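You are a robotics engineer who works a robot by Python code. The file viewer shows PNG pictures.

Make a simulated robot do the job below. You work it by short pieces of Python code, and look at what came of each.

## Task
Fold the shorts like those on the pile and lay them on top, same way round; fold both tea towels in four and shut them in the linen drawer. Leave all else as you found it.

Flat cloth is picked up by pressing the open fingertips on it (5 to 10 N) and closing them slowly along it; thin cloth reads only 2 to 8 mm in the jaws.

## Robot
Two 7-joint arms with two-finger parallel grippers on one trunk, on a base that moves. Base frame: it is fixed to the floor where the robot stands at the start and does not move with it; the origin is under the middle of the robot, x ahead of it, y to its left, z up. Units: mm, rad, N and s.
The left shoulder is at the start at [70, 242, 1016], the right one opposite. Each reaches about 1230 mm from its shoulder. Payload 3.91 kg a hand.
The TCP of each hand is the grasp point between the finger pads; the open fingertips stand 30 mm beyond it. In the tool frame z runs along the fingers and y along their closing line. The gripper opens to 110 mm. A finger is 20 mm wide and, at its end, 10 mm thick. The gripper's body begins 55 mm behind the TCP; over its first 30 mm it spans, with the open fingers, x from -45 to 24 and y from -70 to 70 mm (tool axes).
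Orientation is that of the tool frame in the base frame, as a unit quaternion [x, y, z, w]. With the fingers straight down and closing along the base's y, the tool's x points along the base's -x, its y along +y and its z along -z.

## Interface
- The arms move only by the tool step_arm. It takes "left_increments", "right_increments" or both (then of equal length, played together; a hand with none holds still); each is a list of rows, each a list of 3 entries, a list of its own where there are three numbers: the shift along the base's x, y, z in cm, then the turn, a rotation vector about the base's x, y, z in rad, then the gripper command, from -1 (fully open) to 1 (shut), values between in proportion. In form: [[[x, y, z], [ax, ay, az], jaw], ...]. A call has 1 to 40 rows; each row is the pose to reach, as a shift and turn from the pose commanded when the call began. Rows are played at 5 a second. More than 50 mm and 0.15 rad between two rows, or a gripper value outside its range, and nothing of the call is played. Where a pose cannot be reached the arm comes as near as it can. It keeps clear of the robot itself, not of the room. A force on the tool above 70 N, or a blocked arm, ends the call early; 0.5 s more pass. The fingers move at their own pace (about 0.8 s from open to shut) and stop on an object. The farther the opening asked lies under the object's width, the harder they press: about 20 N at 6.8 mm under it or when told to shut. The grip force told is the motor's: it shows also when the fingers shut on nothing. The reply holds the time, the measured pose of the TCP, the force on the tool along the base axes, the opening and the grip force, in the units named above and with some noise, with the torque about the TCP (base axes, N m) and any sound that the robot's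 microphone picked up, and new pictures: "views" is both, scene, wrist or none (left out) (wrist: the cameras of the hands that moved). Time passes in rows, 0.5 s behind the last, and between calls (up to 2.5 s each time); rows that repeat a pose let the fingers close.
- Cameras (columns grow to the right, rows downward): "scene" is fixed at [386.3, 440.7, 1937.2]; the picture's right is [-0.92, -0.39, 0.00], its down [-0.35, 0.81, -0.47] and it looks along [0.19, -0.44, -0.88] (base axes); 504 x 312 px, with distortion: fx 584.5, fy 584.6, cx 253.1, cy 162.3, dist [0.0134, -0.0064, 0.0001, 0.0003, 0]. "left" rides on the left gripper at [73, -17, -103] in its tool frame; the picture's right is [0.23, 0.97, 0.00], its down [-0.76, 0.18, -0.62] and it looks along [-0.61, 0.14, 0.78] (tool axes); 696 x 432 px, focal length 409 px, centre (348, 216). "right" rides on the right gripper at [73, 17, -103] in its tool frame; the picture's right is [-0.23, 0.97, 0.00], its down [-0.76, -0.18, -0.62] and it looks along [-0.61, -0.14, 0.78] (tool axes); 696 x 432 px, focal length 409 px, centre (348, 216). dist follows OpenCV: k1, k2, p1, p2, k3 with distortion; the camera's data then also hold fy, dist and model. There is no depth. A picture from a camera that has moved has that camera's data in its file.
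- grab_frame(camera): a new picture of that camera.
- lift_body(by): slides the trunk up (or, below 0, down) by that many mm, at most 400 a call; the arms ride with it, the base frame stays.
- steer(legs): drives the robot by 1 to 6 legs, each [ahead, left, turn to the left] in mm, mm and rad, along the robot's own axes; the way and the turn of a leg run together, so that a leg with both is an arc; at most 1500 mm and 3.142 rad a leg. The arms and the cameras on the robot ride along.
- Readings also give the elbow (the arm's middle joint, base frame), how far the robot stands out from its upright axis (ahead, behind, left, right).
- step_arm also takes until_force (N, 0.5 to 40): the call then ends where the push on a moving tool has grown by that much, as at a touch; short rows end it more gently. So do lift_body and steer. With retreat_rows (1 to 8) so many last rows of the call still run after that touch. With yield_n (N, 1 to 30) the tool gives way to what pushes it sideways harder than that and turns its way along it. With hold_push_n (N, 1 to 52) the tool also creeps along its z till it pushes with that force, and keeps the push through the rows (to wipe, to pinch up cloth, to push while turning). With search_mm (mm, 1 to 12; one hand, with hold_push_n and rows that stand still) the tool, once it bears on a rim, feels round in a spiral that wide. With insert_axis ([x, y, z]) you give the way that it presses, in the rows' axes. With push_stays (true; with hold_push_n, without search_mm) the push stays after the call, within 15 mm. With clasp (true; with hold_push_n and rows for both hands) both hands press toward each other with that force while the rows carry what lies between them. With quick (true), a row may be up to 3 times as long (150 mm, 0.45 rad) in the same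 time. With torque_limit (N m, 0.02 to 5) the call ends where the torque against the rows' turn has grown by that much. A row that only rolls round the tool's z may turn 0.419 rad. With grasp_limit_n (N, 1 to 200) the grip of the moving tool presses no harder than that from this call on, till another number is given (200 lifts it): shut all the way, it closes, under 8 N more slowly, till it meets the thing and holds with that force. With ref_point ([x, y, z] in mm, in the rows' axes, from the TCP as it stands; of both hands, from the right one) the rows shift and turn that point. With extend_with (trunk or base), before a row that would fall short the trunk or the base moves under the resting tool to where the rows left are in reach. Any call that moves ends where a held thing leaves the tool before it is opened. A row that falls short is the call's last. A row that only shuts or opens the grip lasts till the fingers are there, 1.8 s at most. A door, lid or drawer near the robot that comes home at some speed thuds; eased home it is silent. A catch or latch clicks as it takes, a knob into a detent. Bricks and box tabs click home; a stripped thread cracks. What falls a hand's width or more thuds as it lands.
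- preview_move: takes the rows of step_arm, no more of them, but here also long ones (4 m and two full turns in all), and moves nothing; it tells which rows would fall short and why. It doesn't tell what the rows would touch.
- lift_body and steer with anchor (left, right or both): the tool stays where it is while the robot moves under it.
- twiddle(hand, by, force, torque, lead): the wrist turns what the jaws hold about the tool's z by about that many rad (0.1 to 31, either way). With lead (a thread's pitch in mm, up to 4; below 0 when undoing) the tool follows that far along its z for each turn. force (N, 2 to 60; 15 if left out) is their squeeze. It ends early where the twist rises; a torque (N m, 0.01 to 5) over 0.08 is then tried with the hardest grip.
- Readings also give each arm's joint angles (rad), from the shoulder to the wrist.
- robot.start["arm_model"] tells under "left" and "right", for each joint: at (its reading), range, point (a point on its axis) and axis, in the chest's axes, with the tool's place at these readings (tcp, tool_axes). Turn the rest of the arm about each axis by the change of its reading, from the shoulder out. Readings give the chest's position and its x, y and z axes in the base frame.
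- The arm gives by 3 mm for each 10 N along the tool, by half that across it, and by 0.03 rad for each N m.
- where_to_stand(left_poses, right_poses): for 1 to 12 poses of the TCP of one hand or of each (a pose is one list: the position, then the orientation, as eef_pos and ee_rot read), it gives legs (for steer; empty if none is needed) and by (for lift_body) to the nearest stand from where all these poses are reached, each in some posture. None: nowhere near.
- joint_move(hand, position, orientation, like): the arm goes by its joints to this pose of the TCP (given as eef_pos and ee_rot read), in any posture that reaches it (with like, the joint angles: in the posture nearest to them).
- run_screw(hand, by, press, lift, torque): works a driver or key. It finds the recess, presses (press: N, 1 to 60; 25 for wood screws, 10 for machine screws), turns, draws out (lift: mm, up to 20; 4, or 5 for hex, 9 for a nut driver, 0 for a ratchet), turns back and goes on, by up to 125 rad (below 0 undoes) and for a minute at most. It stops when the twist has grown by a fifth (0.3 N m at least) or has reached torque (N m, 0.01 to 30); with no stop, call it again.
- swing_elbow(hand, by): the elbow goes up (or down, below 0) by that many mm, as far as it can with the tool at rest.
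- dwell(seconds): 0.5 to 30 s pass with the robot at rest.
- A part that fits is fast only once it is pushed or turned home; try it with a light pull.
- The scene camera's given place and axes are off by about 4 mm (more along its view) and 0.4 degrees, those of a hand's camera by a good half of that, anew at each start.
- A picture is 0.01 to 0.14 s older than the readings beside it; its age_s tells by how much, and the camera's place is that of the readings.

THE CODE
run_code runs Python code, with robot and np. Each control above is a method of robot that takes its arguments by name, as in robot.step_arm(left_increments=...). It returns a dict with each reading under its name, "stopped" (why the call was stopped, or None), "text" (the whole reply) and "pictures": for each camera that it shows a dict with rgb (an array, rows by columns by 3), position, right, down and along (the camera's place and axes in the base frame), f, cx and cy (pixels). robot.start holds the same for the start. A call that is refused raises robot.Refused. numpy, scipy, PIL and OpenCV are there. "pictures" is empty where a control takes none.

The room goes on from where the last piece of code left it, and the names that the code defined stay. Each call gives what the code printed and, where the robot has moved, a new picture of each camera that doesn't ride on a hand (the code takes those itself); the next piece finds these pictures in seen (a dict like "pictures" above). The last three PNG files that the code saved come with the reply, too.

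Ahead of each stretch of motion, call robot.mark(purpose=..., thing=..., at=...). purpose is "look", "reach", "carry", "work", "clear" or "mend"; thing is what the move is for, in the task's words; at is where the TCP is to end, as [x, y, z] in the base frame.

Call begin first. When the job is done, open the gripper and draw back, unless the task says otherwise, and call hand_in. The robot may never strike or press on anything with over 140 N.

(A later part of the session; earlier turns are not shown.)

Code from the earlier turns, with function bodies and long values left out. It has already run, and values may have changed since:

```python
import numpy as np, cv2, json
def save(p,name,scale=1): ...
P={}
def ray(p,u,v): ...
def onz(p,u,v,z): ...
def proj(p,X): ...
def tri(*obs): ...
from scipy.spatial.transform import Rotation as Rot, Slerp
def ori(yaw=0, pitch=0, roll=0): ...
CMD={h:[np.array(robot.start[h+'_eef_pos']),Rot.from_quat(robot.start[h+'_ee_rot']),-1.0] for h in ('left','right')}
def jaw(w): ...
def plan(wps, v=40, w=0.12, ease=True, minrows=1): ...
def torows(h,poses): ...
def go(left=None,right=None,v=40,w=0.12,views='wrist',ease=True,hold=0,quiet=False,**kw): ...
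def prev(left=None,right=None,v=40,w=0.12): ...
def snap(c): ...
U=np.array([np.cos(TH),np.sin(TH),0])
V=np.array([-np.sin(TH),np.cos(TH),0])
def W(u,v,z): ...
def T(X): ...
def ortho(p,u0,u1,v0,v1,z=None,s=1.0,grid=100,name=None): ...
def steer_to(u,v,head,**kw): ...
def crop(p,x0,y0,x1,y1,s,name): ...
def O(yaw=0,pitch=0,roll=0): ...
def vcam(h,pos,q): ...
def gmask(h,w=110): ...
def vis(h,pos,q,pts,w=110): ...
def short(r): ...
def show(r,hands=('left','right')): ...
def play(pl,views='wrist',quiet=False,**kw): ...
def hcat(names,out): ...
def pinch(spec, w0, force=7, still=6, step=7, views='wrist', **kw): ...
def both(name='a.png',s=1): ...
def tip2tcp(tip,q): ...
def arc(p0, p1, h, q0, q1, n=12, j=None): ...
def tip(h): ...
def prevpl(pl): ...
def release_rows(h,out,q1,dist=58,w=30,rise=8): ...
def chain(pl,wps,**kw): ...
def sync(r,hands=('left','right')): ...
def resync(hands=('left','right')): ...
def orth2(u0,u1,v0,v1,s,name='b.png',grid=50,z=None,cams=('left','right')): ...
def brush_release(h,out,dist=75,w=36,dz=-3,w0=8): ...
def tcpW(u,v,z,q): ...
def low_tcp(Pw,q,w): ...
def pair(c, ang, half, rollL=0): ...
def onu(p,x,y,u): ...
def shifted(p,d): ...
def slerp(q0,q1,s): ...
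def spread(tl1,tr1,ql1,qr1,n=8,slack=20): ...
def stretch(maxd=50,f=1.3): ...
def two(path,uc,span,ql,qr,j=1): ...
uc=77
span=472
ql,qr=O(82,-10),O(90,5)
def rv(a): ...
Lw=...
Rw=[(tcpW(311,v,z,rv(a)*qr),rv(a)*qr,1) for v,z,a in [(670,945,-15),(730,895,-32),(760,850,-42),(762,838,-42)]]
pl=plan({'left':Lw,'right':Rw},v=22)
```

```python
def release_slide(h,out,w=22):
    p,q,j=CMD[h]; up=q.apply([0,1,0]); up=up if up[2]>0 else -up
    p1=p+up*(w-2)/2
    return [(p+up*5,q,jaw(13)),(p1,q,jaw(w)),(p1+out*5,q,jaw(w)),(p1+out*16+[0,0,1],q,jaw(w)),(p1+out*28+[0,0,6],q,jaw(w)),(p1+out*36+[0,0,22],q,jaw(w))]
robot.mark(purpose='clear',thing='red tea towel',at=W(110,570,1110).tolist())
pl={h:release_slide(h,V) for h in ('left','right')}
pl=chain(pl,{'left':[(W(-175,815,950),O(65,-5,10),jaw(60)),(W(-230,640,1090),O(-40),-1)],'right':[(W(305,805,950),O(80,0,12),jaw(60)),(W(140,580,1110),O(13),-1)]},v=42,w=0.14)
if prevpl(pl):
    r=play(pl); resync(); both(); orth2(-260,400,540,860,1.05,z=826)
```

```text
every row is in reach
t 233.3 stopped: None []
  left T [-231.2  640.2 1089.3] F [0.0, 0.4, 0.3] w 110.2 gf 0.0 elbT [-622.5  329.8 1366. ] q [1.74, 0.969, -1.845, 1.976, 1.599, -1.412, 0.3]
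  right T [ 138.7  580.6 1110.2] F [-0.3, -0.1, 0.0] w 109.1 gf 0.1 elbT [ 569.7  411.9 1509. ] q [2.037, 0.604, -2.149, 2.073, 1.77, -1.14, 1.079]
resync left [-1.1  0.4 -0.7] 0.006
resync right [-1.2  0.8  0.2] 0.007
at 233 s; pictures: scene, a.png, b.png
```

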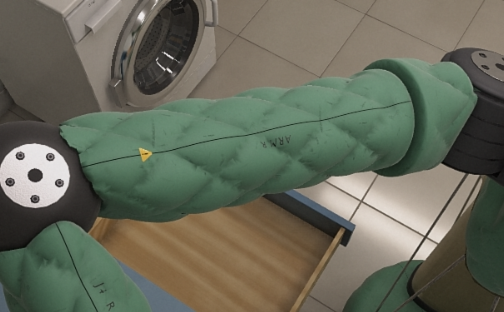

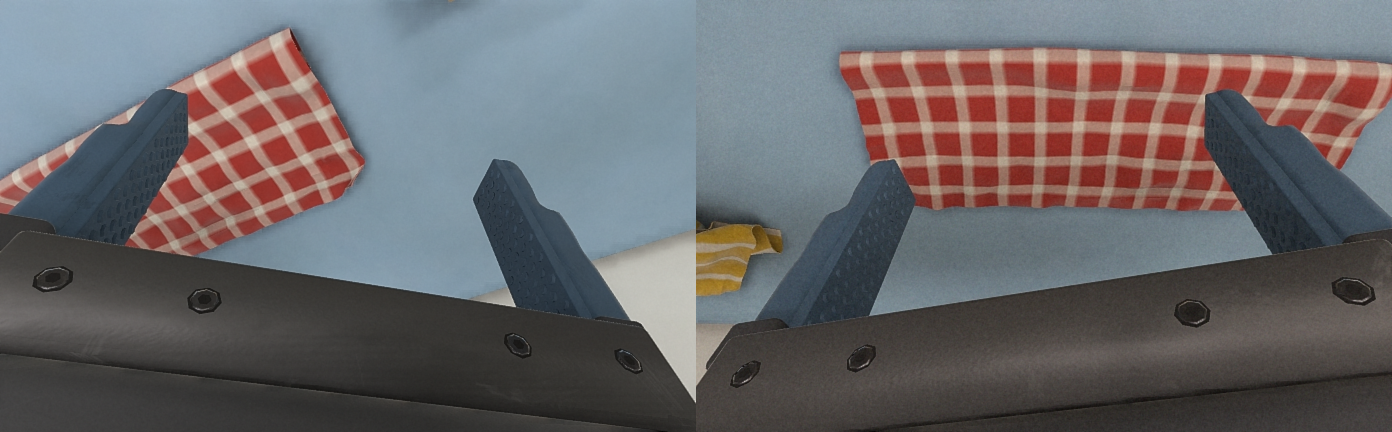

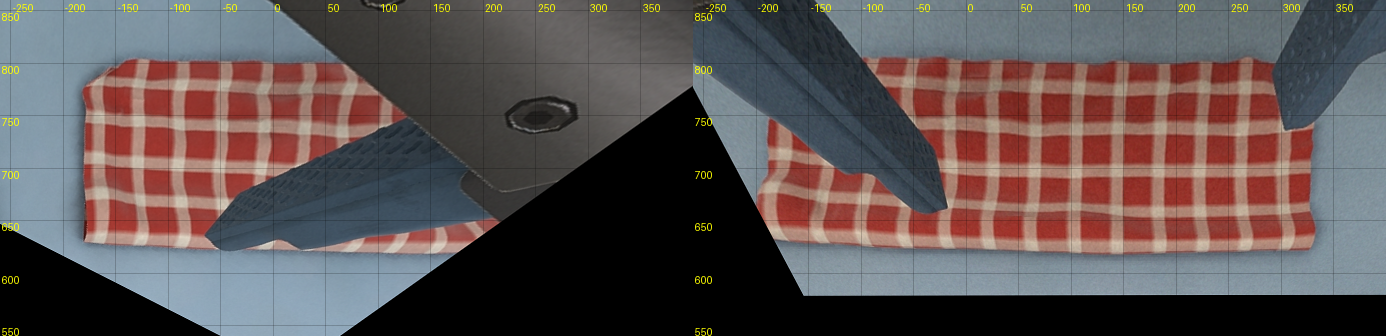

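```python
crop(P['left'],280,100,400,220,5,'b.png')
q=O(0)
robot.mark(purpose='reach',thing='red tea towel',at=tcpW(73,708,823,q).tolist())
r=go(right=[(tcpW(73,708,880,q),q,jaw(62)),(tcpW(73,708,835,q),q,None),(tcpW(73,708,825,q),q,None)],left=[(W(-260,560,1060),O(-55,25),-1),(W(-265,555,1058),O(-57,27),-1),(W(-266,554,1058),O(-57,27),-1)],v=38,views=None)
r=pinch({'right':np.zeros(3)},62,force=7,still=5); snap('left'); both()
```

```text
t 235.8 stopped: None []
  left T [-265.5  553.8 1058.1] F [0.2, -0.3, -0.3] w 110.2 gf 0.1 elbT [-710.8  175.8 1319. ] q [1.618, 1.304, -1.812, 2.231, 1.48, -0.935, -0.066]
  right T [ 73.  707.4 855. ] F [-0.1, -0.2, 0.1] w 61.9 gf 0.0 elbT [ 451.   507.2 1325. ] q [1.621, 0.36, -2.168, 1.587, 1.606, -0.984, 1.196]
t 241.0 stopped: None []
  right T [ 73.  708.1 852.2] F [-0.1, -0.9, 8.5] w 12.2 gf 18.3 elbT [ 451.   507.2 1321. ] q [1.613, 0.361, -2.162, 1.58, 1.599, -0.986, 1.192]
   left_mean force : [0.08, -0.51, -0.16]
   right_mean force : [0.04, -0.51, 6.56]
at 241 s; pictures: scene, b.png, a.png
```

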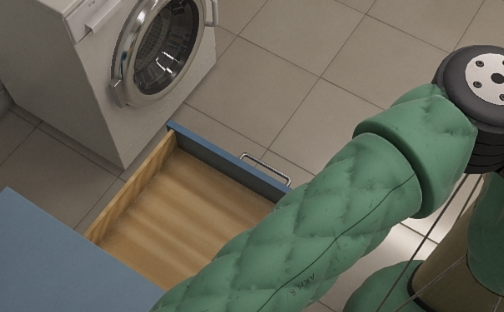

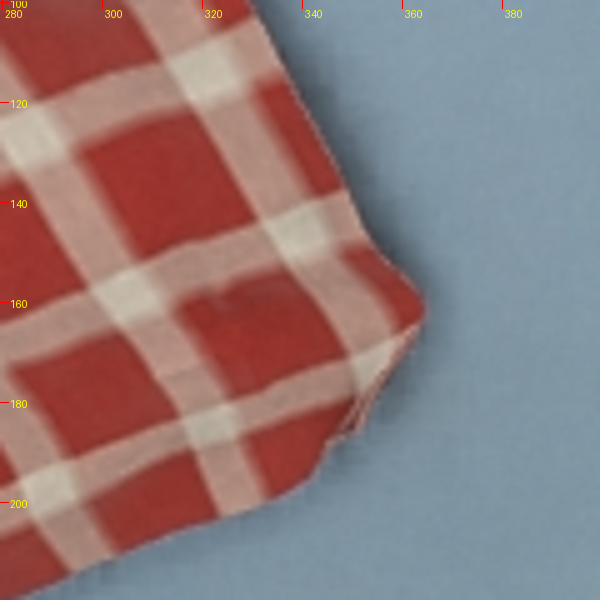

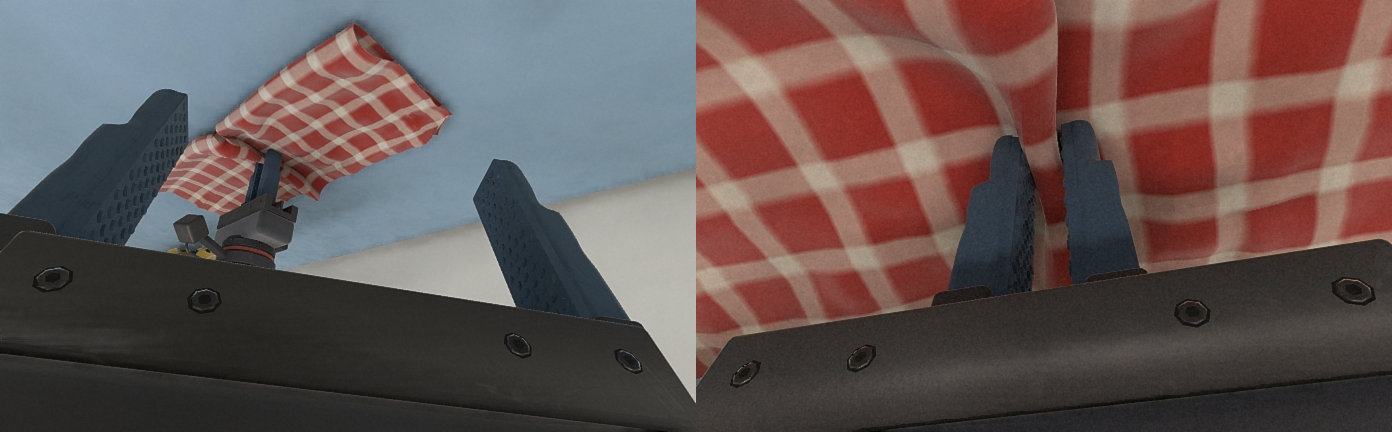

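```python
robot.mark(purpose='work',thing='red tea towel',at=tcpW(73,708,1090,q).tolist())
r=go(right=[(tcpW(73,708,1090,q),q,1)],left=[(W(-266,554,1058),O(-75,55),-1)],v=24,hold=3); both(); save(P['left'],'b.png',2)
```

```text
t 244.5 stopped: None []
  left T [-266.   553.6 1057.9] F [0.3, -1.4, -0.7] w 110.2 gf 0.0 elbT [-724.1  128.8 1294. ] q [1.419, 1.391, -1.71, 2.133, 2.19, -0.609, -1.035]
  right T [  72.7  706.6 1119.6] F [0.1, -0.2, -0.3] w 11.9 gf 17.6 elbT [ 497.2  468.5 1465. ] q [1.899, 0.456, -2.011, 1.721, 1.826, -1.25, 1.159]
   left_mean force : [0.32, -1.29, -0.8]
   right_mean force : [0.04, -0.21, -0.27]
at 245 s; pictures: scene, a.png, b.png
```

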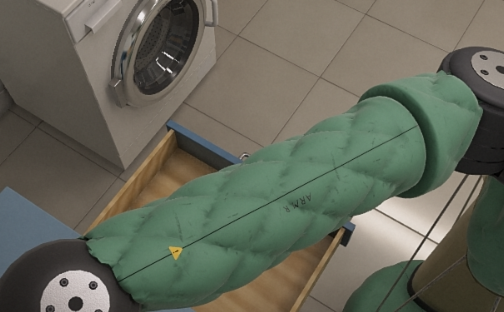

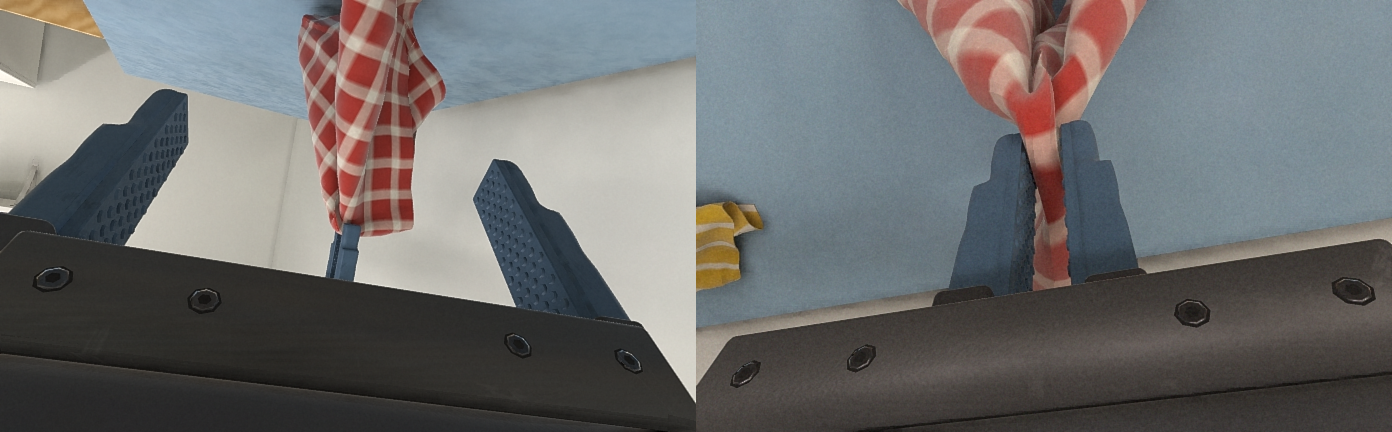

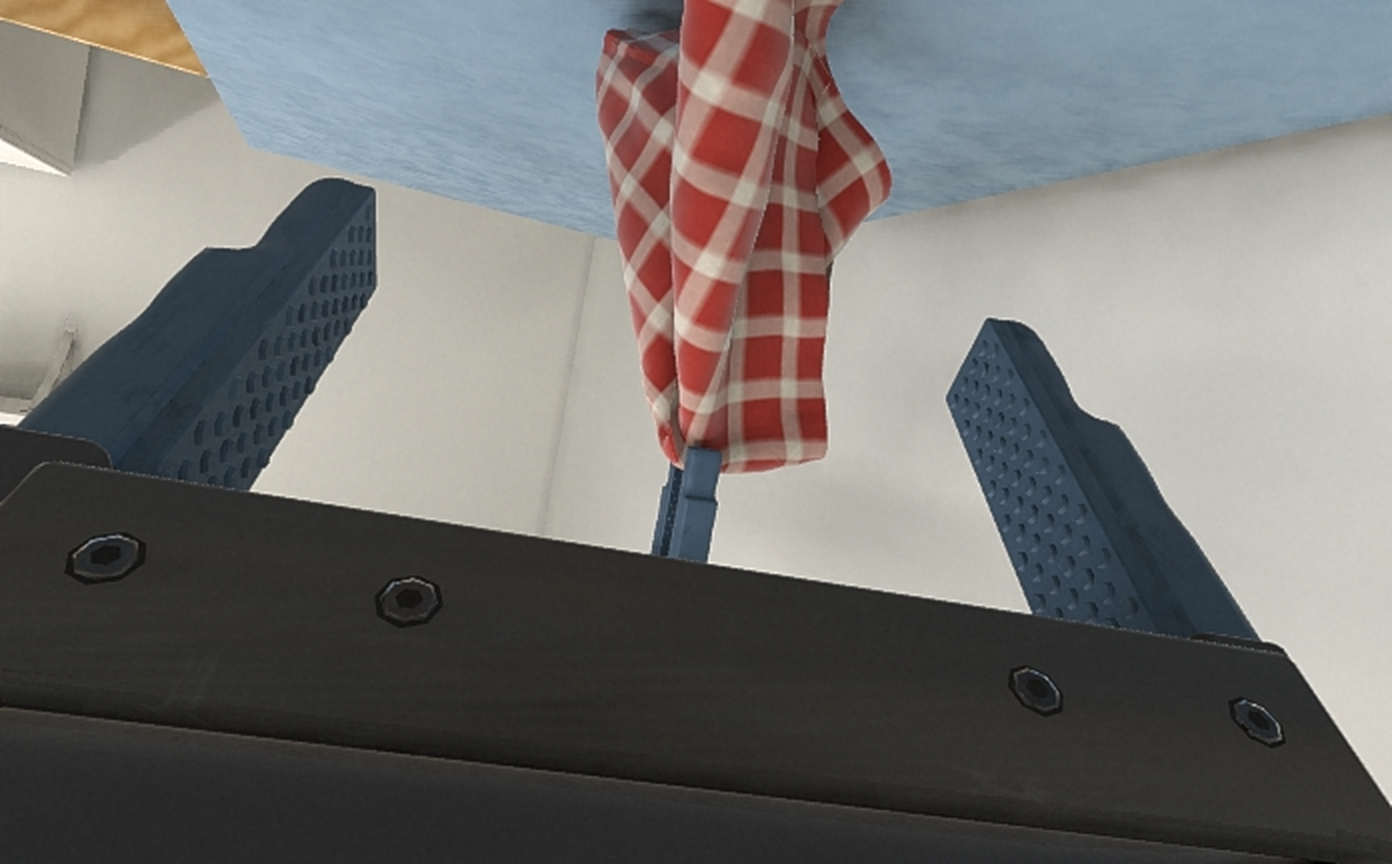

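```python
La=P['left']
robot.mark(purpose='mend',thing='red tea towel',at=W(-230,730,1050).tolist())
r=go(left=[(W(-240,740,1050),O(-105,42),-1)],v=35); save(P['left'],'b.png',2); Lb=P['left']
```

```text
t 246.9 stopped: None []
  left T [-239.7  739.5 1050. ] F [0.2, -1.0, -0.5] w 110.2 gf 0.0 elbT [-616.9  338.9 1291. ] q [1.501, 0.955, -1.691, 1.566, 2.262, -1.19, -1.424]
at 247 s; pictures: scene, b.png
```

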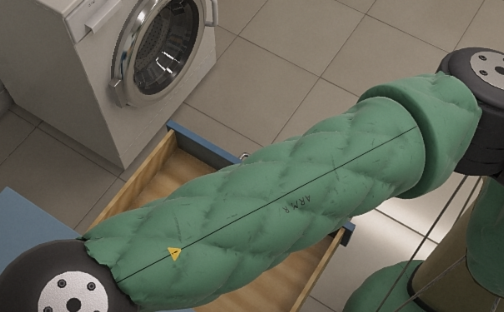

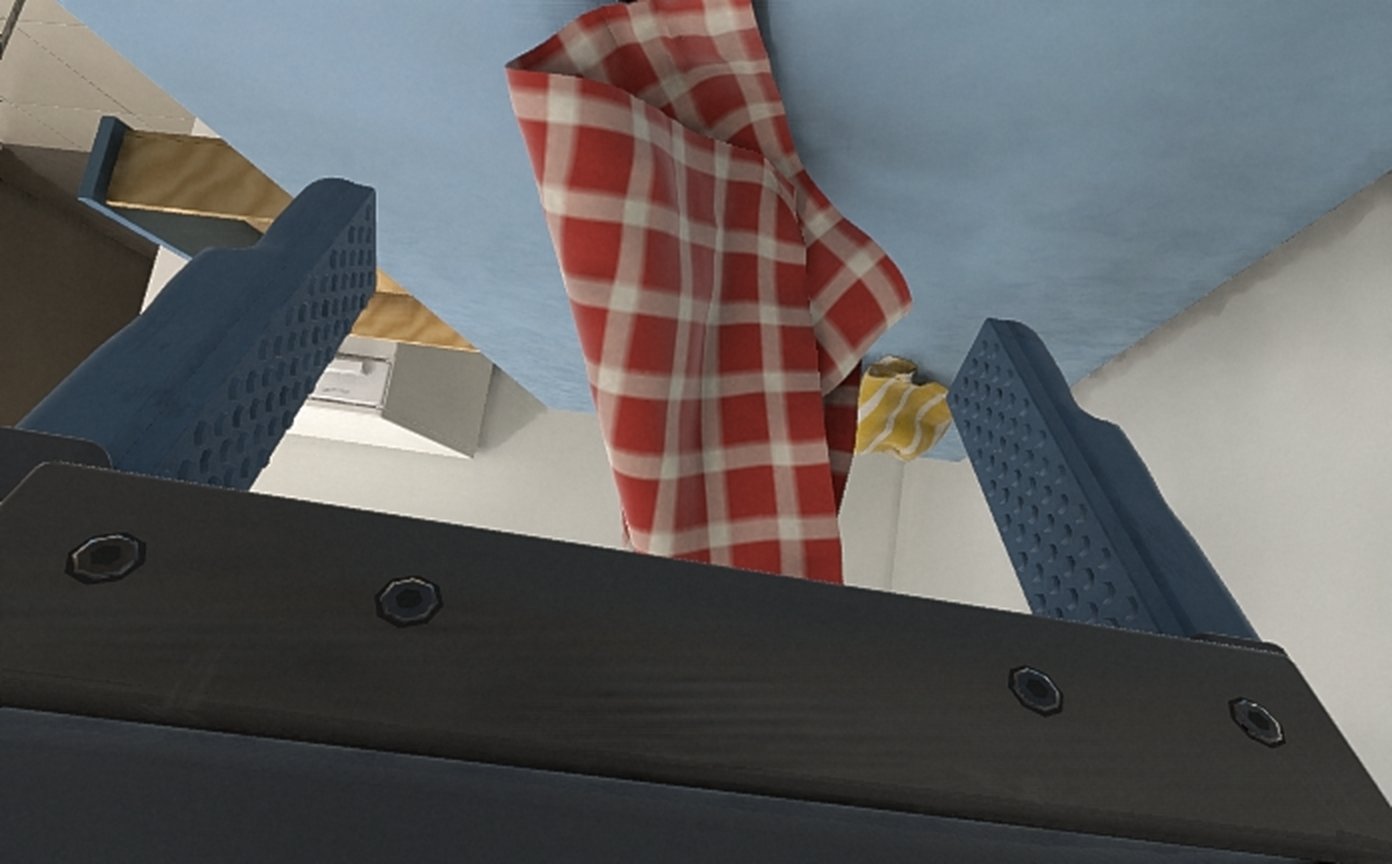

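```python
robot.mark(purpose='mend',thing='red tea towel',at=tcpW(500,600,860,O(90)).tolist())
Rw=[(tcpW(60,660,1185,O(55)),O(55),1),(tcpW(90,610,1185,O(90)),O(90),1),(tcpW(180,600,1110,O(90)),O(90),1),(tcpW(350,600,980,O(90)),O(90),1),(tcpW(500,600,870,O(90)),O(90),1)]
Lw=[(W(-220,700,1070),O(-103,35),-1),(W(-200,670,1085),O(-103,28),-1),(W(-150,640,1100),O(-103,20),-1),(W(-60,610,1110),O(-103,14),-1),(W(0,600,1110),O(-103,12),-1)]
pl=plan({'left':Lw,'right':Rw},v=28,w=0.1)
if prevpl(pl):
    r=play(pl); save(P['left'],'a.png',2); orth2(50,600,350,850,1.4,z=826)
```

```text
every row is in reach
t 256.1 stopped: None []
  left T [   1.   600.  1110.5] F [-0.2, 0.0, 0.1] w 110.2 gf 0.0 elbT [-502.6  435.5 1404. ] q [1.782, 0.667, -1.859, 2.004, 1.759, -1.175, -0.515]
  right T [500.2 599.5 898.8] F [0.1, -0.2, 0.3] w 11.6 gf 17.1 elbT [ 769.4  235.  1322. ] q [1.656, 1.157, -2.121, 1.883, 1.438, -1.112, -0.822]
at 256 s; pictures: scene, a.png, b.png
```

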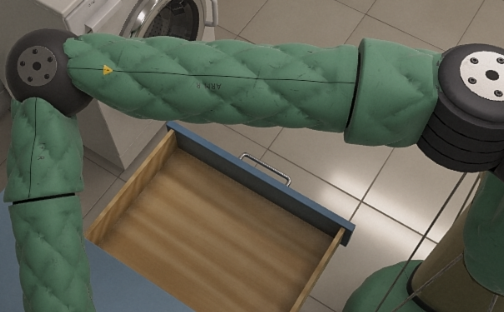

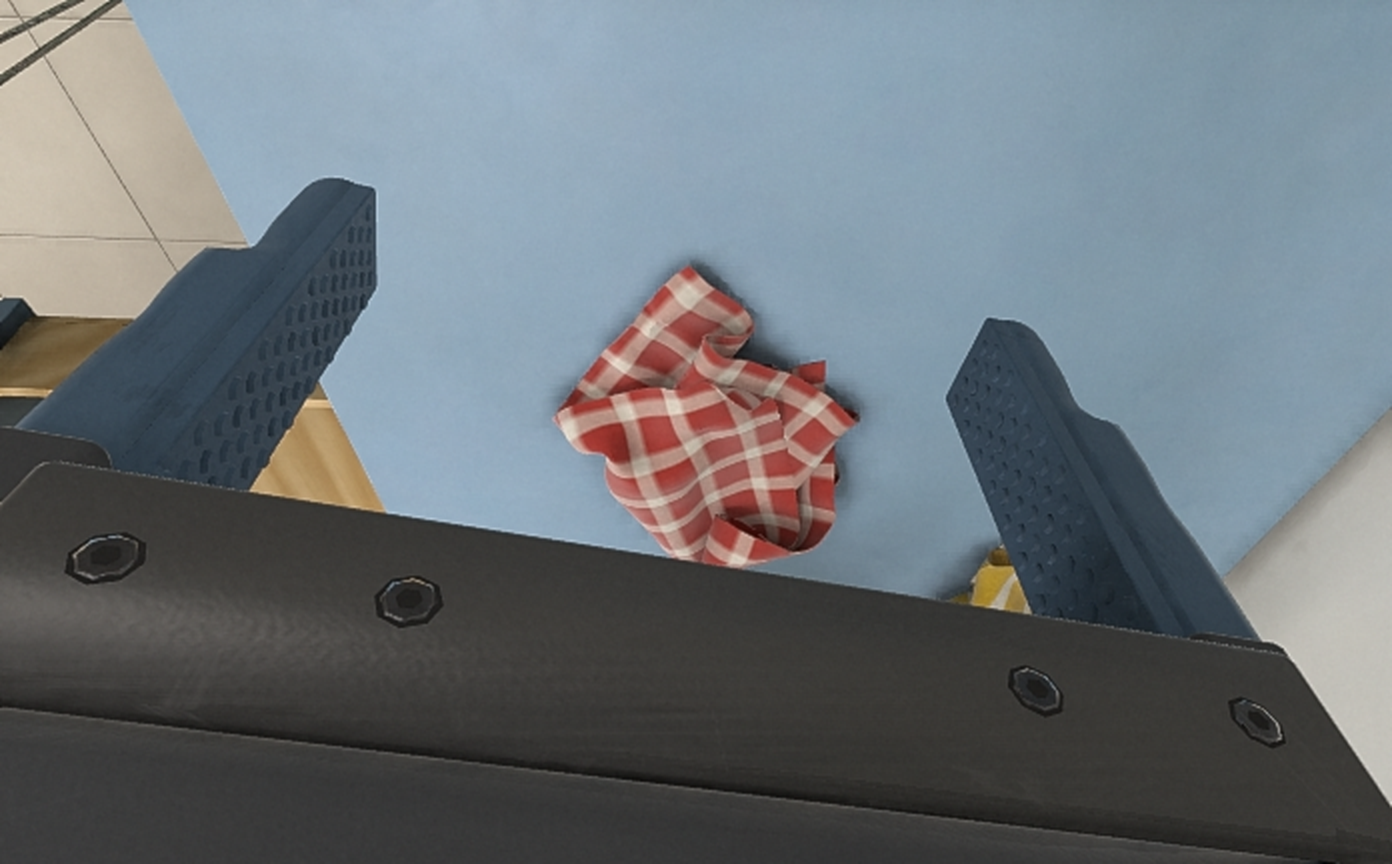

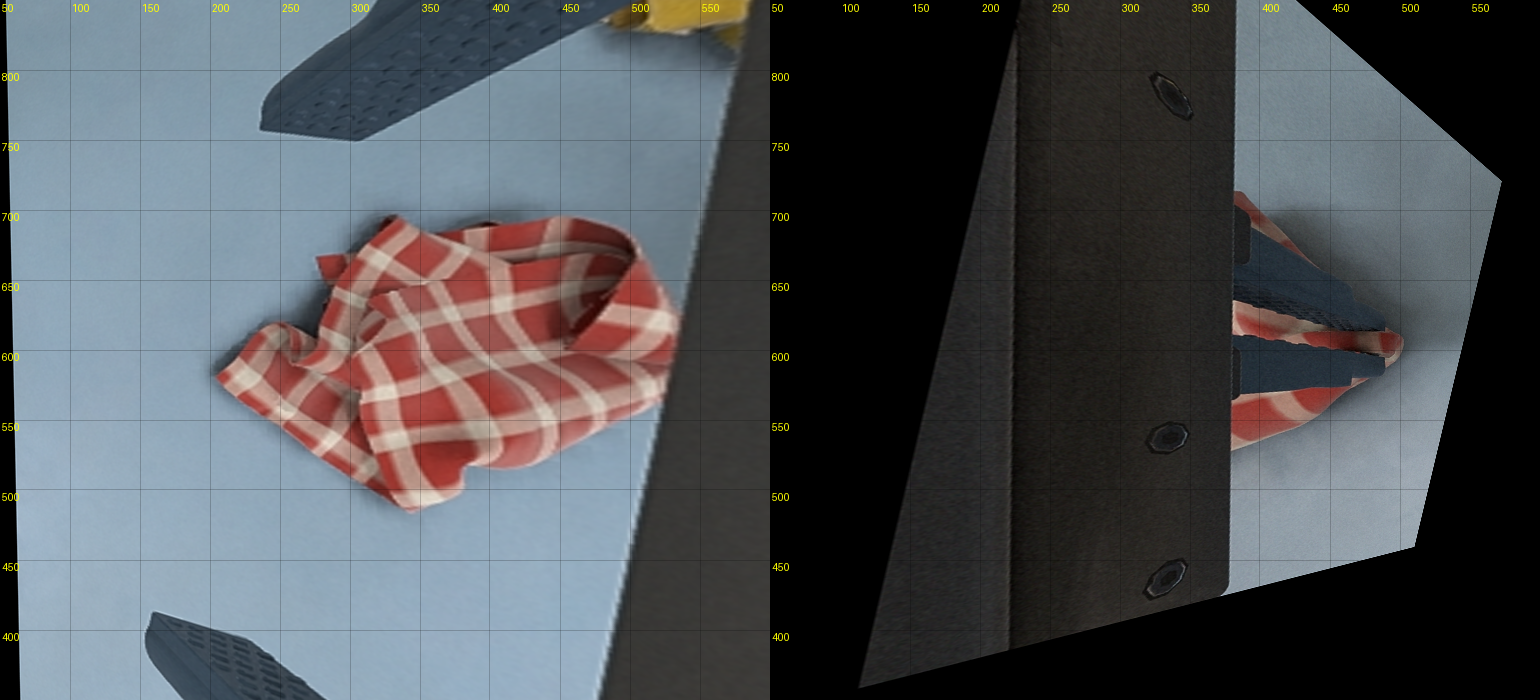

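```python
resync()
q=O(3)
robot.mark(purpose='mend',thing='red tea towel',at=tcpW(224,584,822,q).tolist())
pl=plan({'left':[(tcpW(60,595,1030,O(-75,6)),O(-75,6),jaw(90)),(tcpW(190,586,920,O(-15)),O(-15),jaw(45)),(tcpW(224,584,872,q),q,jaw(34))],'right':[(tcpW(503,600,868,O(90)),O(90),jaw(60)),(W(560,600,1030),O(95,15),-1),(W(580,600,1080),O(100,22),-1)]},v=42,w=0.14)
if prevpl(pl):
    r=play(pl); both(); orth2(160,340,500,700,3.5,z=825,grid=20)
```

```text
resync left [ 1.  -0.2  0.5] 0.008
resync right [ 0.2 -0.6 -1.2] 0.008
every row is in reach
t 260.0 stopped: None []
  left T [223.5 584.3 901.2] F [-0.3, 0.3, 0.6] w 33.0 gf 0.1 elbT [-233.5  535.3 1309. ] q [1.58, 0.133, -2.004, 1.684, 1.522, -1.141, 1.62]
  right T [ 579.7  600.  1080.1] F [-0.4, 0.1, 0.0] w 110.2 gf 0.1 elbT [ 808.  134. 1341.] q [1.812, 1.36, -1.95, 1.791, 1.963, -1.333, -1.407]
at 260 s; pictures: scene, a.png, b.png
```

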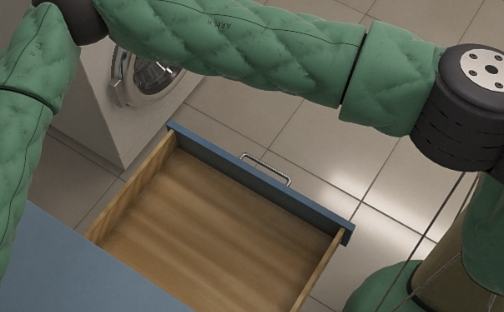

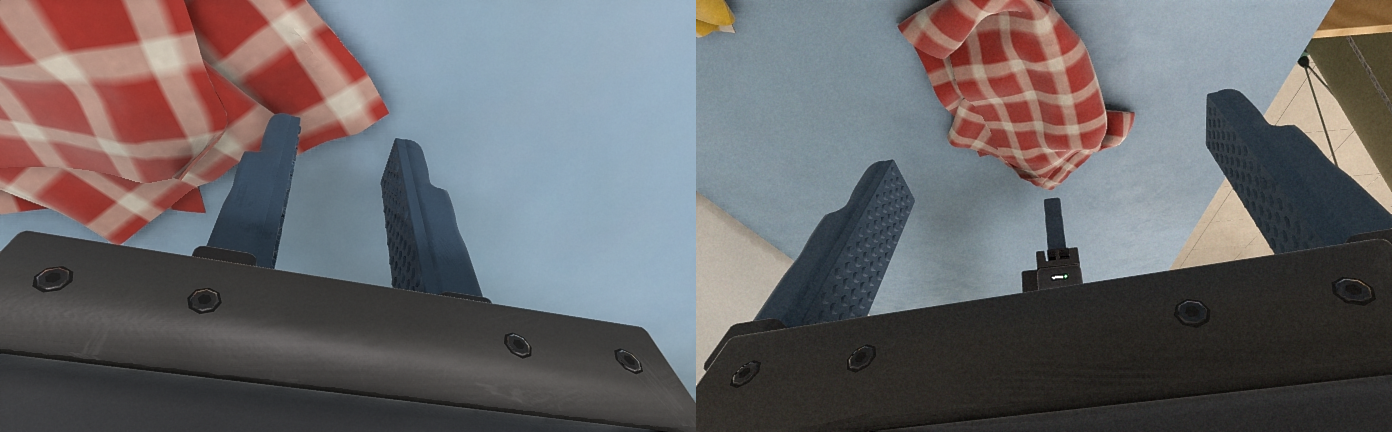

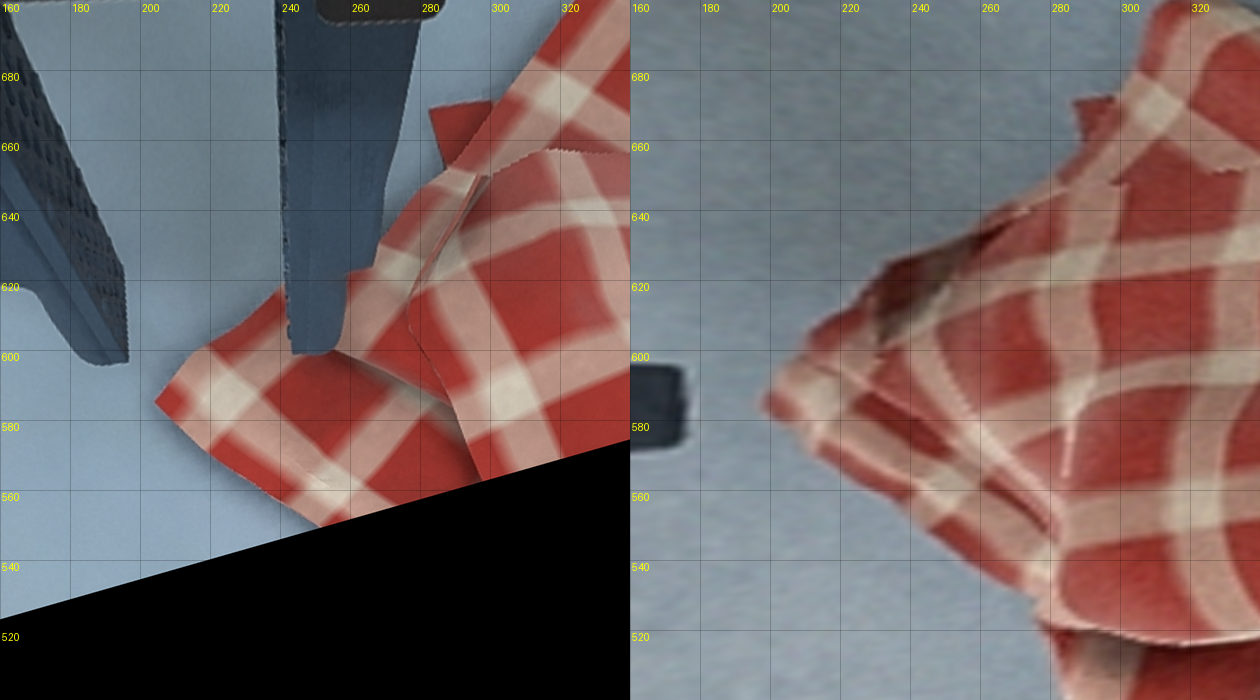

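```python
q=O(0)
r=go(left=[(tcpW(220.5,584,832,q),q,None),(tcpW(220.5,584,822,q),q,None)],v=20,views=None)
r=pinch({'left':U*0.6},33,force=7,still=4,step=6)
save(P['left'],'/tmp/a.bmp')
r=go(left=[(tcpW(226,584,850,q),q,1),(tcpW(215,590,920,q),q,1)],v=25); snap('right'); both()
```

```text
t 261.5 stopped: None []
  left T [220.5 584.  852. ] F [0.1, 0.5, 1.6] w 33.0 gf 0.2 elbT [-226.3  534.5 1280. ] q [1.531, 0.119, -2.044, 1.644, 1.485, -1.098, 1.564]
t 263.9 stopped: None []
  left T [228.  584.1 851.6] F [-2.5, 0.3, 9.2] w 0.0 gf 16.0 elbT [-220.2  534.5 1277. ] q [1.527, 0.106, -2.039, 1.634, 1.48, -1.1, 1.566]
   left_mean force : [-1.62, 0.64, 7.11]
   right_mean force : [-0.13, 0.0, -0.09]
t 265.7 stopped: None []
  left T [215.  589.7 950.4] F [0.2, 0.2, 0.4] w 0.0 gf 15.8 elbT [-250.4  533.3 1339. ] q [1.632, 0.164, -1.97, 1.723, 1.564, -1.173, 1.555]
at 266 s; pictures: scene, a.png
```

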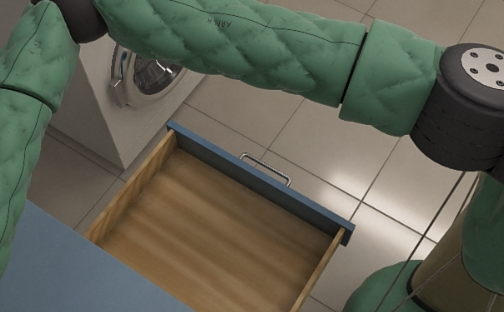

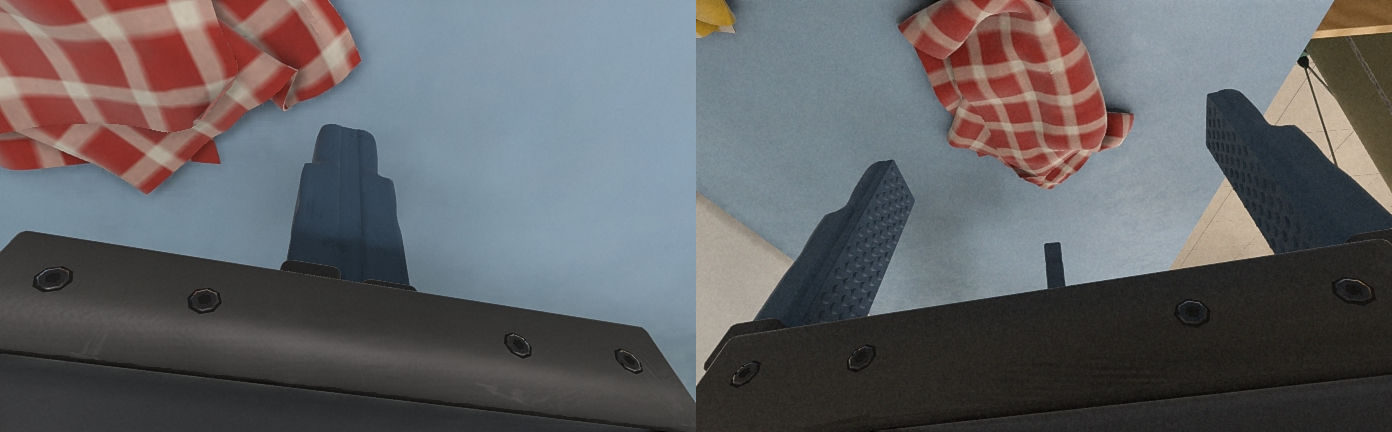

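```python
print(T(onz(P['left'],361,60,831)))
robot.mark(purpose='mend',thing='red tea towel',at=tcpW(232,583,822,q).tolist())
r=go(left=[(tcpW(229,583,850,q),q,jaw(34)),(tcpW(229,583,832,q),q,None),(tcpW(229,583,822,q),q,None)],v=25,hold=1)
save(P['left'],'b.png')
r=pinch({'left':U*0.3},34,force=7,still=4,step=6); snap('right'); both()
```

```text
[209.8 584.3 831. ]
t 267.4 stopped: None []
  left T [228.9 583.1 852.4] F [0.0, 0.5, 0.7] w 33.7 gf 0.1 elbT [-219.2  534.7 1278. ] q [1.525, 0.105, -2.04, 1.632, 1.484, -1.101, 1.566]
t 269.9 stopped: None []
  left T [232.8 583.3 851.6] F [-1.1, 0.4, 7.2] w 0.0 gf 16.0 elbT [-215.1  534.4 1276. ] q [1.522, 0.098, -2.037, 1.623, 1.48, -1.105, 1.566]
   left_mean force : [-1.27, 0.24, 7.29]
   right_mean force : [-0.06, 0.23, 0.01]
at 270 s; pictures: scene, b.png, a.png
```

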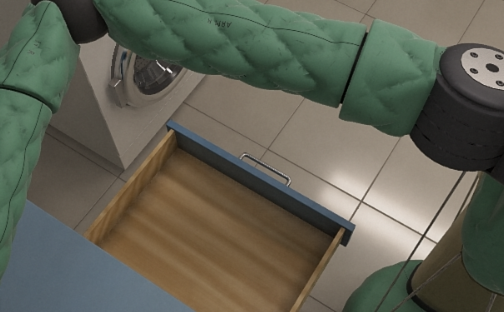

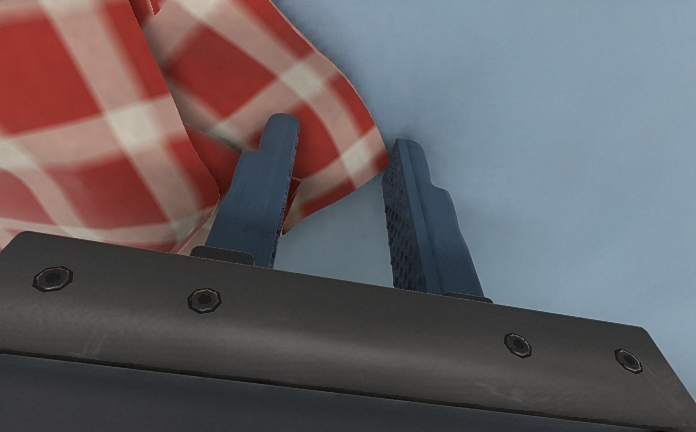

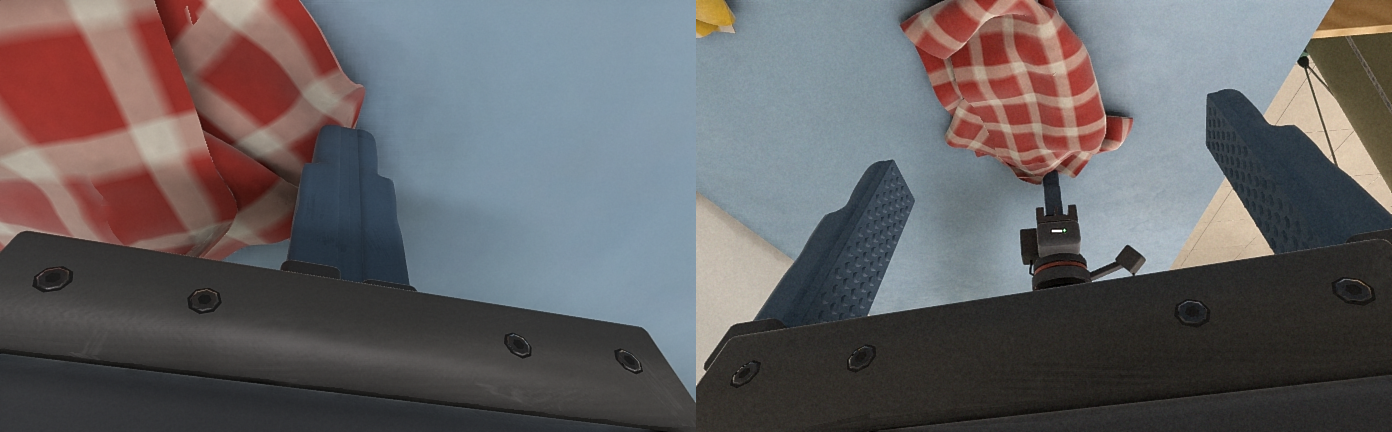

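```python
crop(P['left'],200,0,460,260,3,'/tmp/a.bmp')
r=go(left=[(tcpW(232,583,840,q),q,1),(tcpW(234,580,862,q),q,jaw(44))],v=20,hold=2)
snap('right'); crop(P['left'],200,0,460,260,3,'/tmp/b.bmp'); hcat(['/tmp/a.bmp','/tmp/b.bmp'],'a.png'); orth2(180,320,520,660,4.5,z=825,grid=20)
```

```text
t 271.5 stopped: None []
  left T [234.7 579.7 891.8] F [-0.1, 0.1, 0.5] w 43.9 gf 0.1 elbT [-223.5  536.  1300. ] q [1.564, 0.113, -2.004, 1.672, 1.504, -1.134, 1.581]
   left_mean force : [-0.11, 0.17, 0.52]
   right_mean force : [-0.31, 0.31, 0.06]
at 272 s; pictures: scene, a.png, b.png
```

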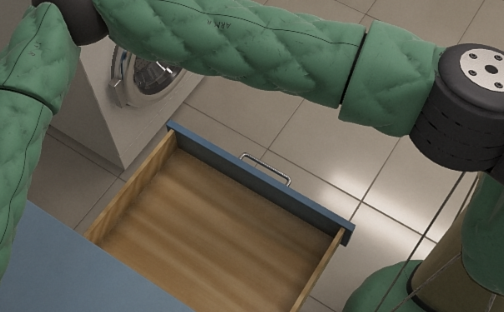

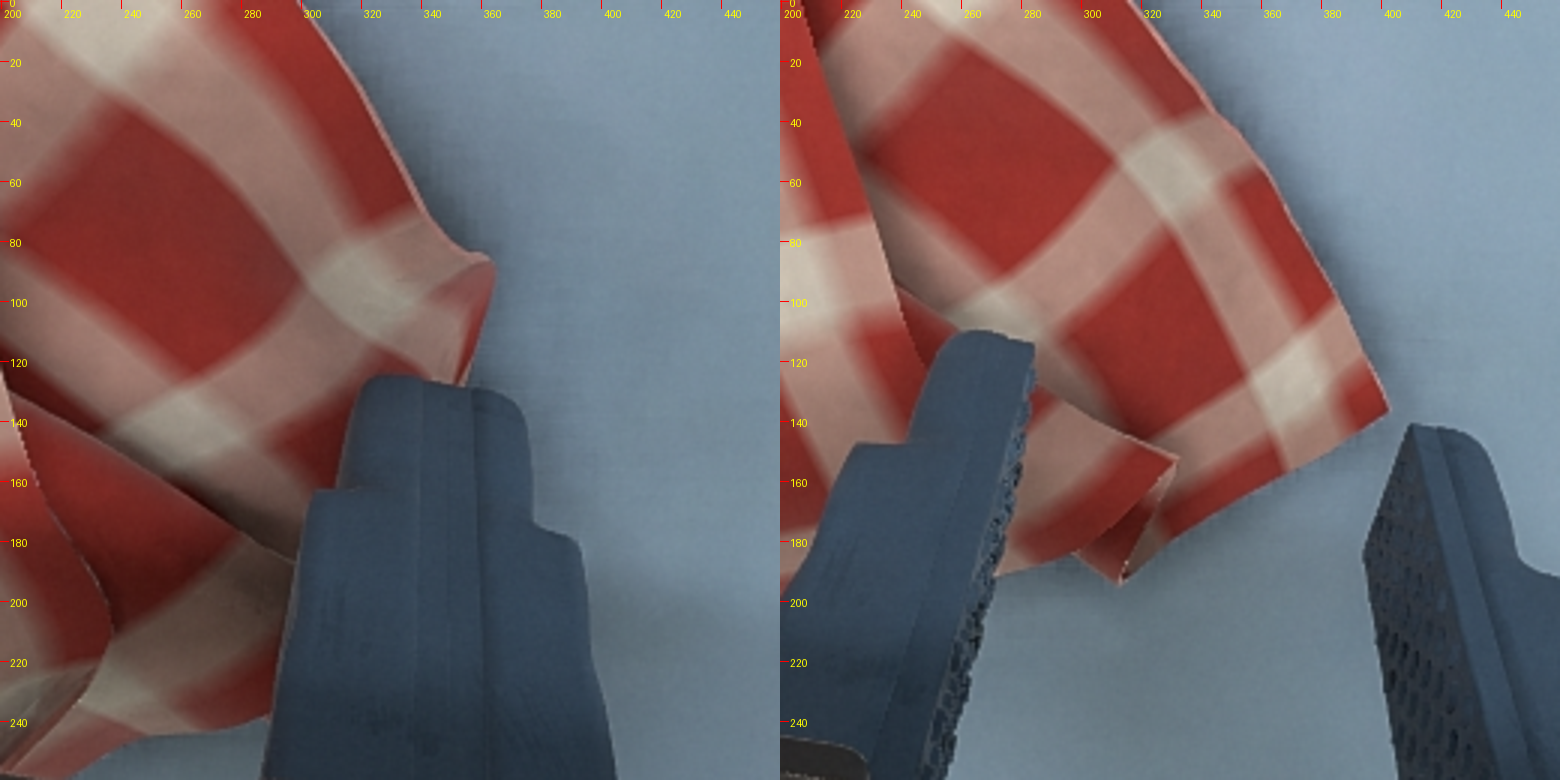

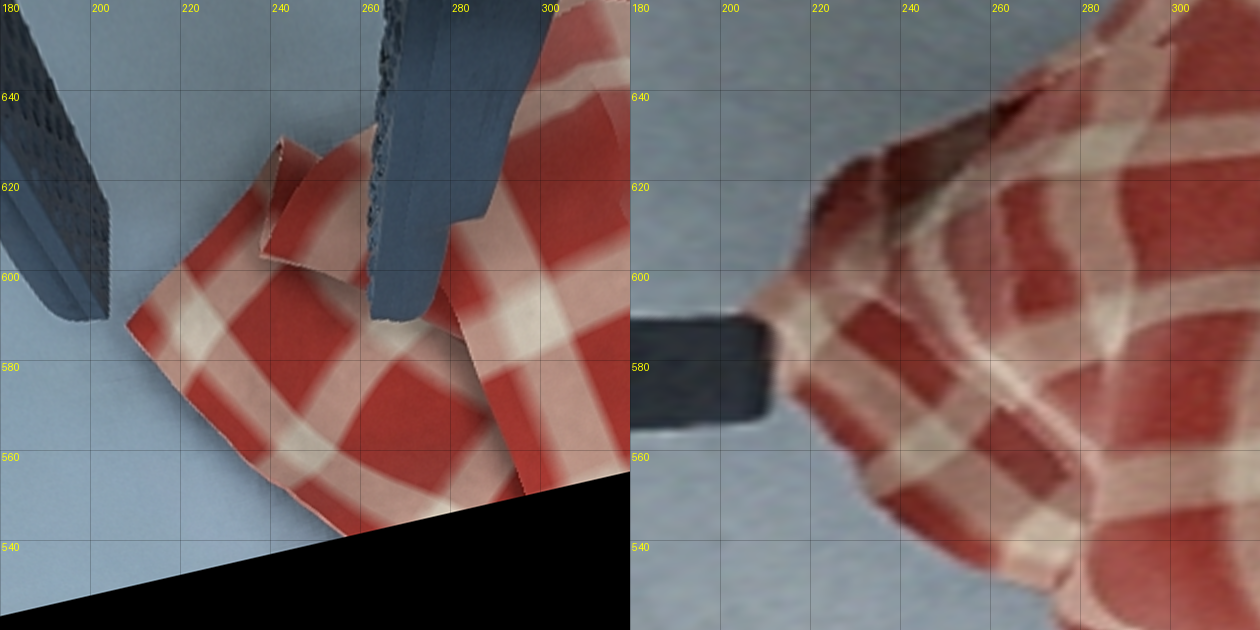

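```python
q=O(-10); d=W(np.cos(np.radians(-10)),np.sin(np.radians(-10)),0)
r=go(left=[(tcpW(238,582,835,q),q,jaw(39)),(tcpW(238,582,822,q),q,None)],v=16,hold=1)
crop(P['left'],200,0,460,260,3,'/tmp/a.bmp')
r=pinch({'left':d*0.3},39,force=8,still=4,step=5); crop(P['left'],200,0,460,260,3,'/tmp/b.bmp'); hcat(['/tmp/a.bmp','/tmp/b.bmp'],'a.png')
```

```text
t 272.8 stopped: None []
  left T [238.  581.4 852.2] F [0.1, 0.0, 0.8] w 38.1 gf 0.0 elbT [-213.1  534.7 1276. ] q [1.524, 0.093, -2.035, 1.625, 1.482, -1.1, 1.4]
t 276.8 stopped: None []
  left T [243.3 580.5 851.7] F [-0.5, 1.8, 6.2] w 0.0 gf 16.0 elbT [-207.1  534.8 1274. ] q [1.518, 0.084, -2.032, 1.618, 1.477, -1.105, 1.405]
   left_mean force : [-1.36, 1.41, 8.27]
   right_mean force : [-0.03, 0.12, -0.03]
at 277 s; pictures: scene, a.png
```

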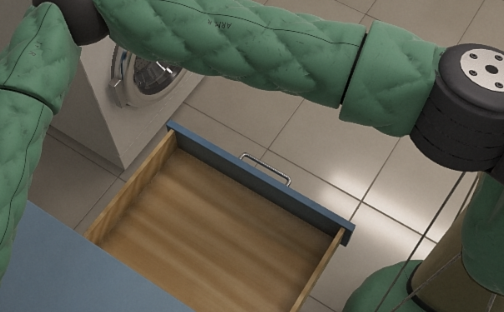

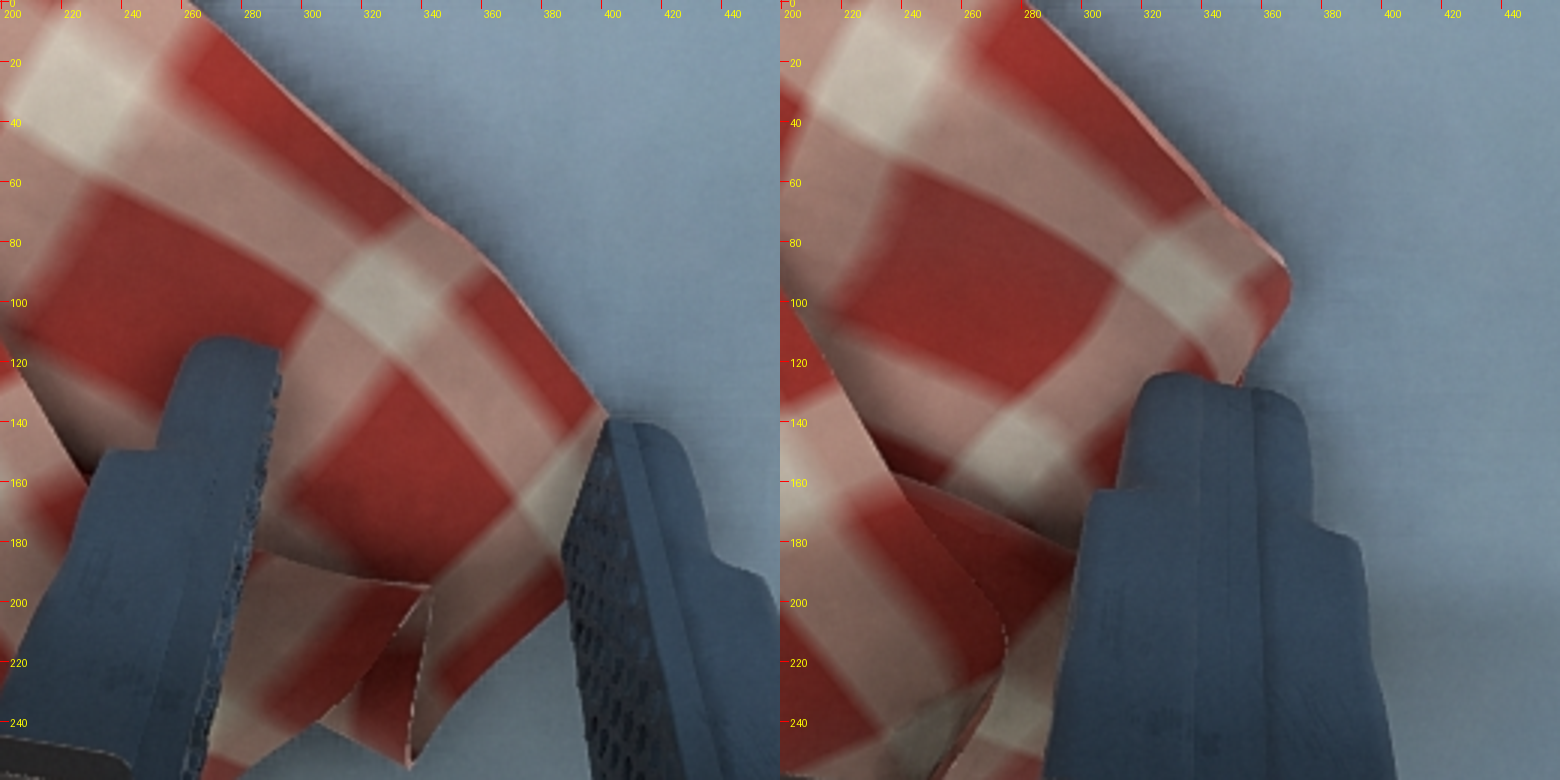

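```python
r=go(left=[(tcpW(243,580,852,q),q,1)],v=12,hold=1); snap('right'); both()
```

```text
t 278.2 stopped: None []
  left T [242.9 580.2 881.2] F [0.2, 0.1, 0.3] w 0.0 gf 16.2 elbT [-217.3  535.  1288. ] q [1.543, 0.101, -2.0, 1.648, 1.503, -1.133, 1.4]
at 278 s; pictures: scene, a.png
```

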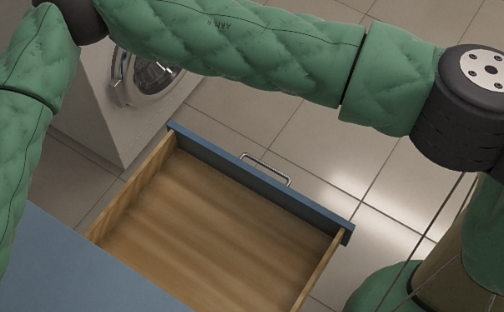

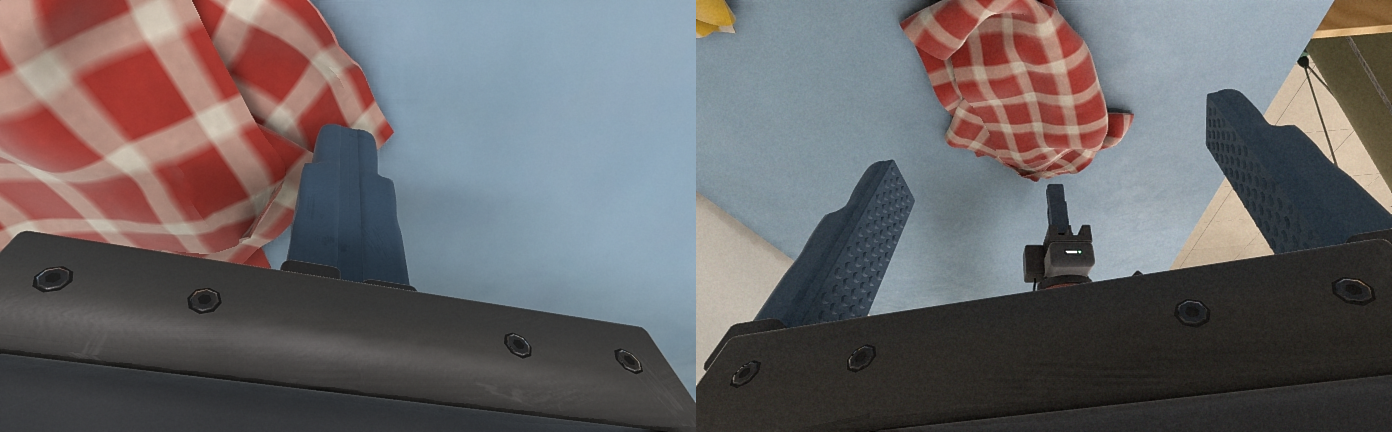

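```python
orth2(190,330,510,650,4.5,z=825,grid=20); print(T(onz(P['left'],394,131,828)))
```

```text
[224.7 583.2 828. ]
at 278 s; pictures: b.png
```

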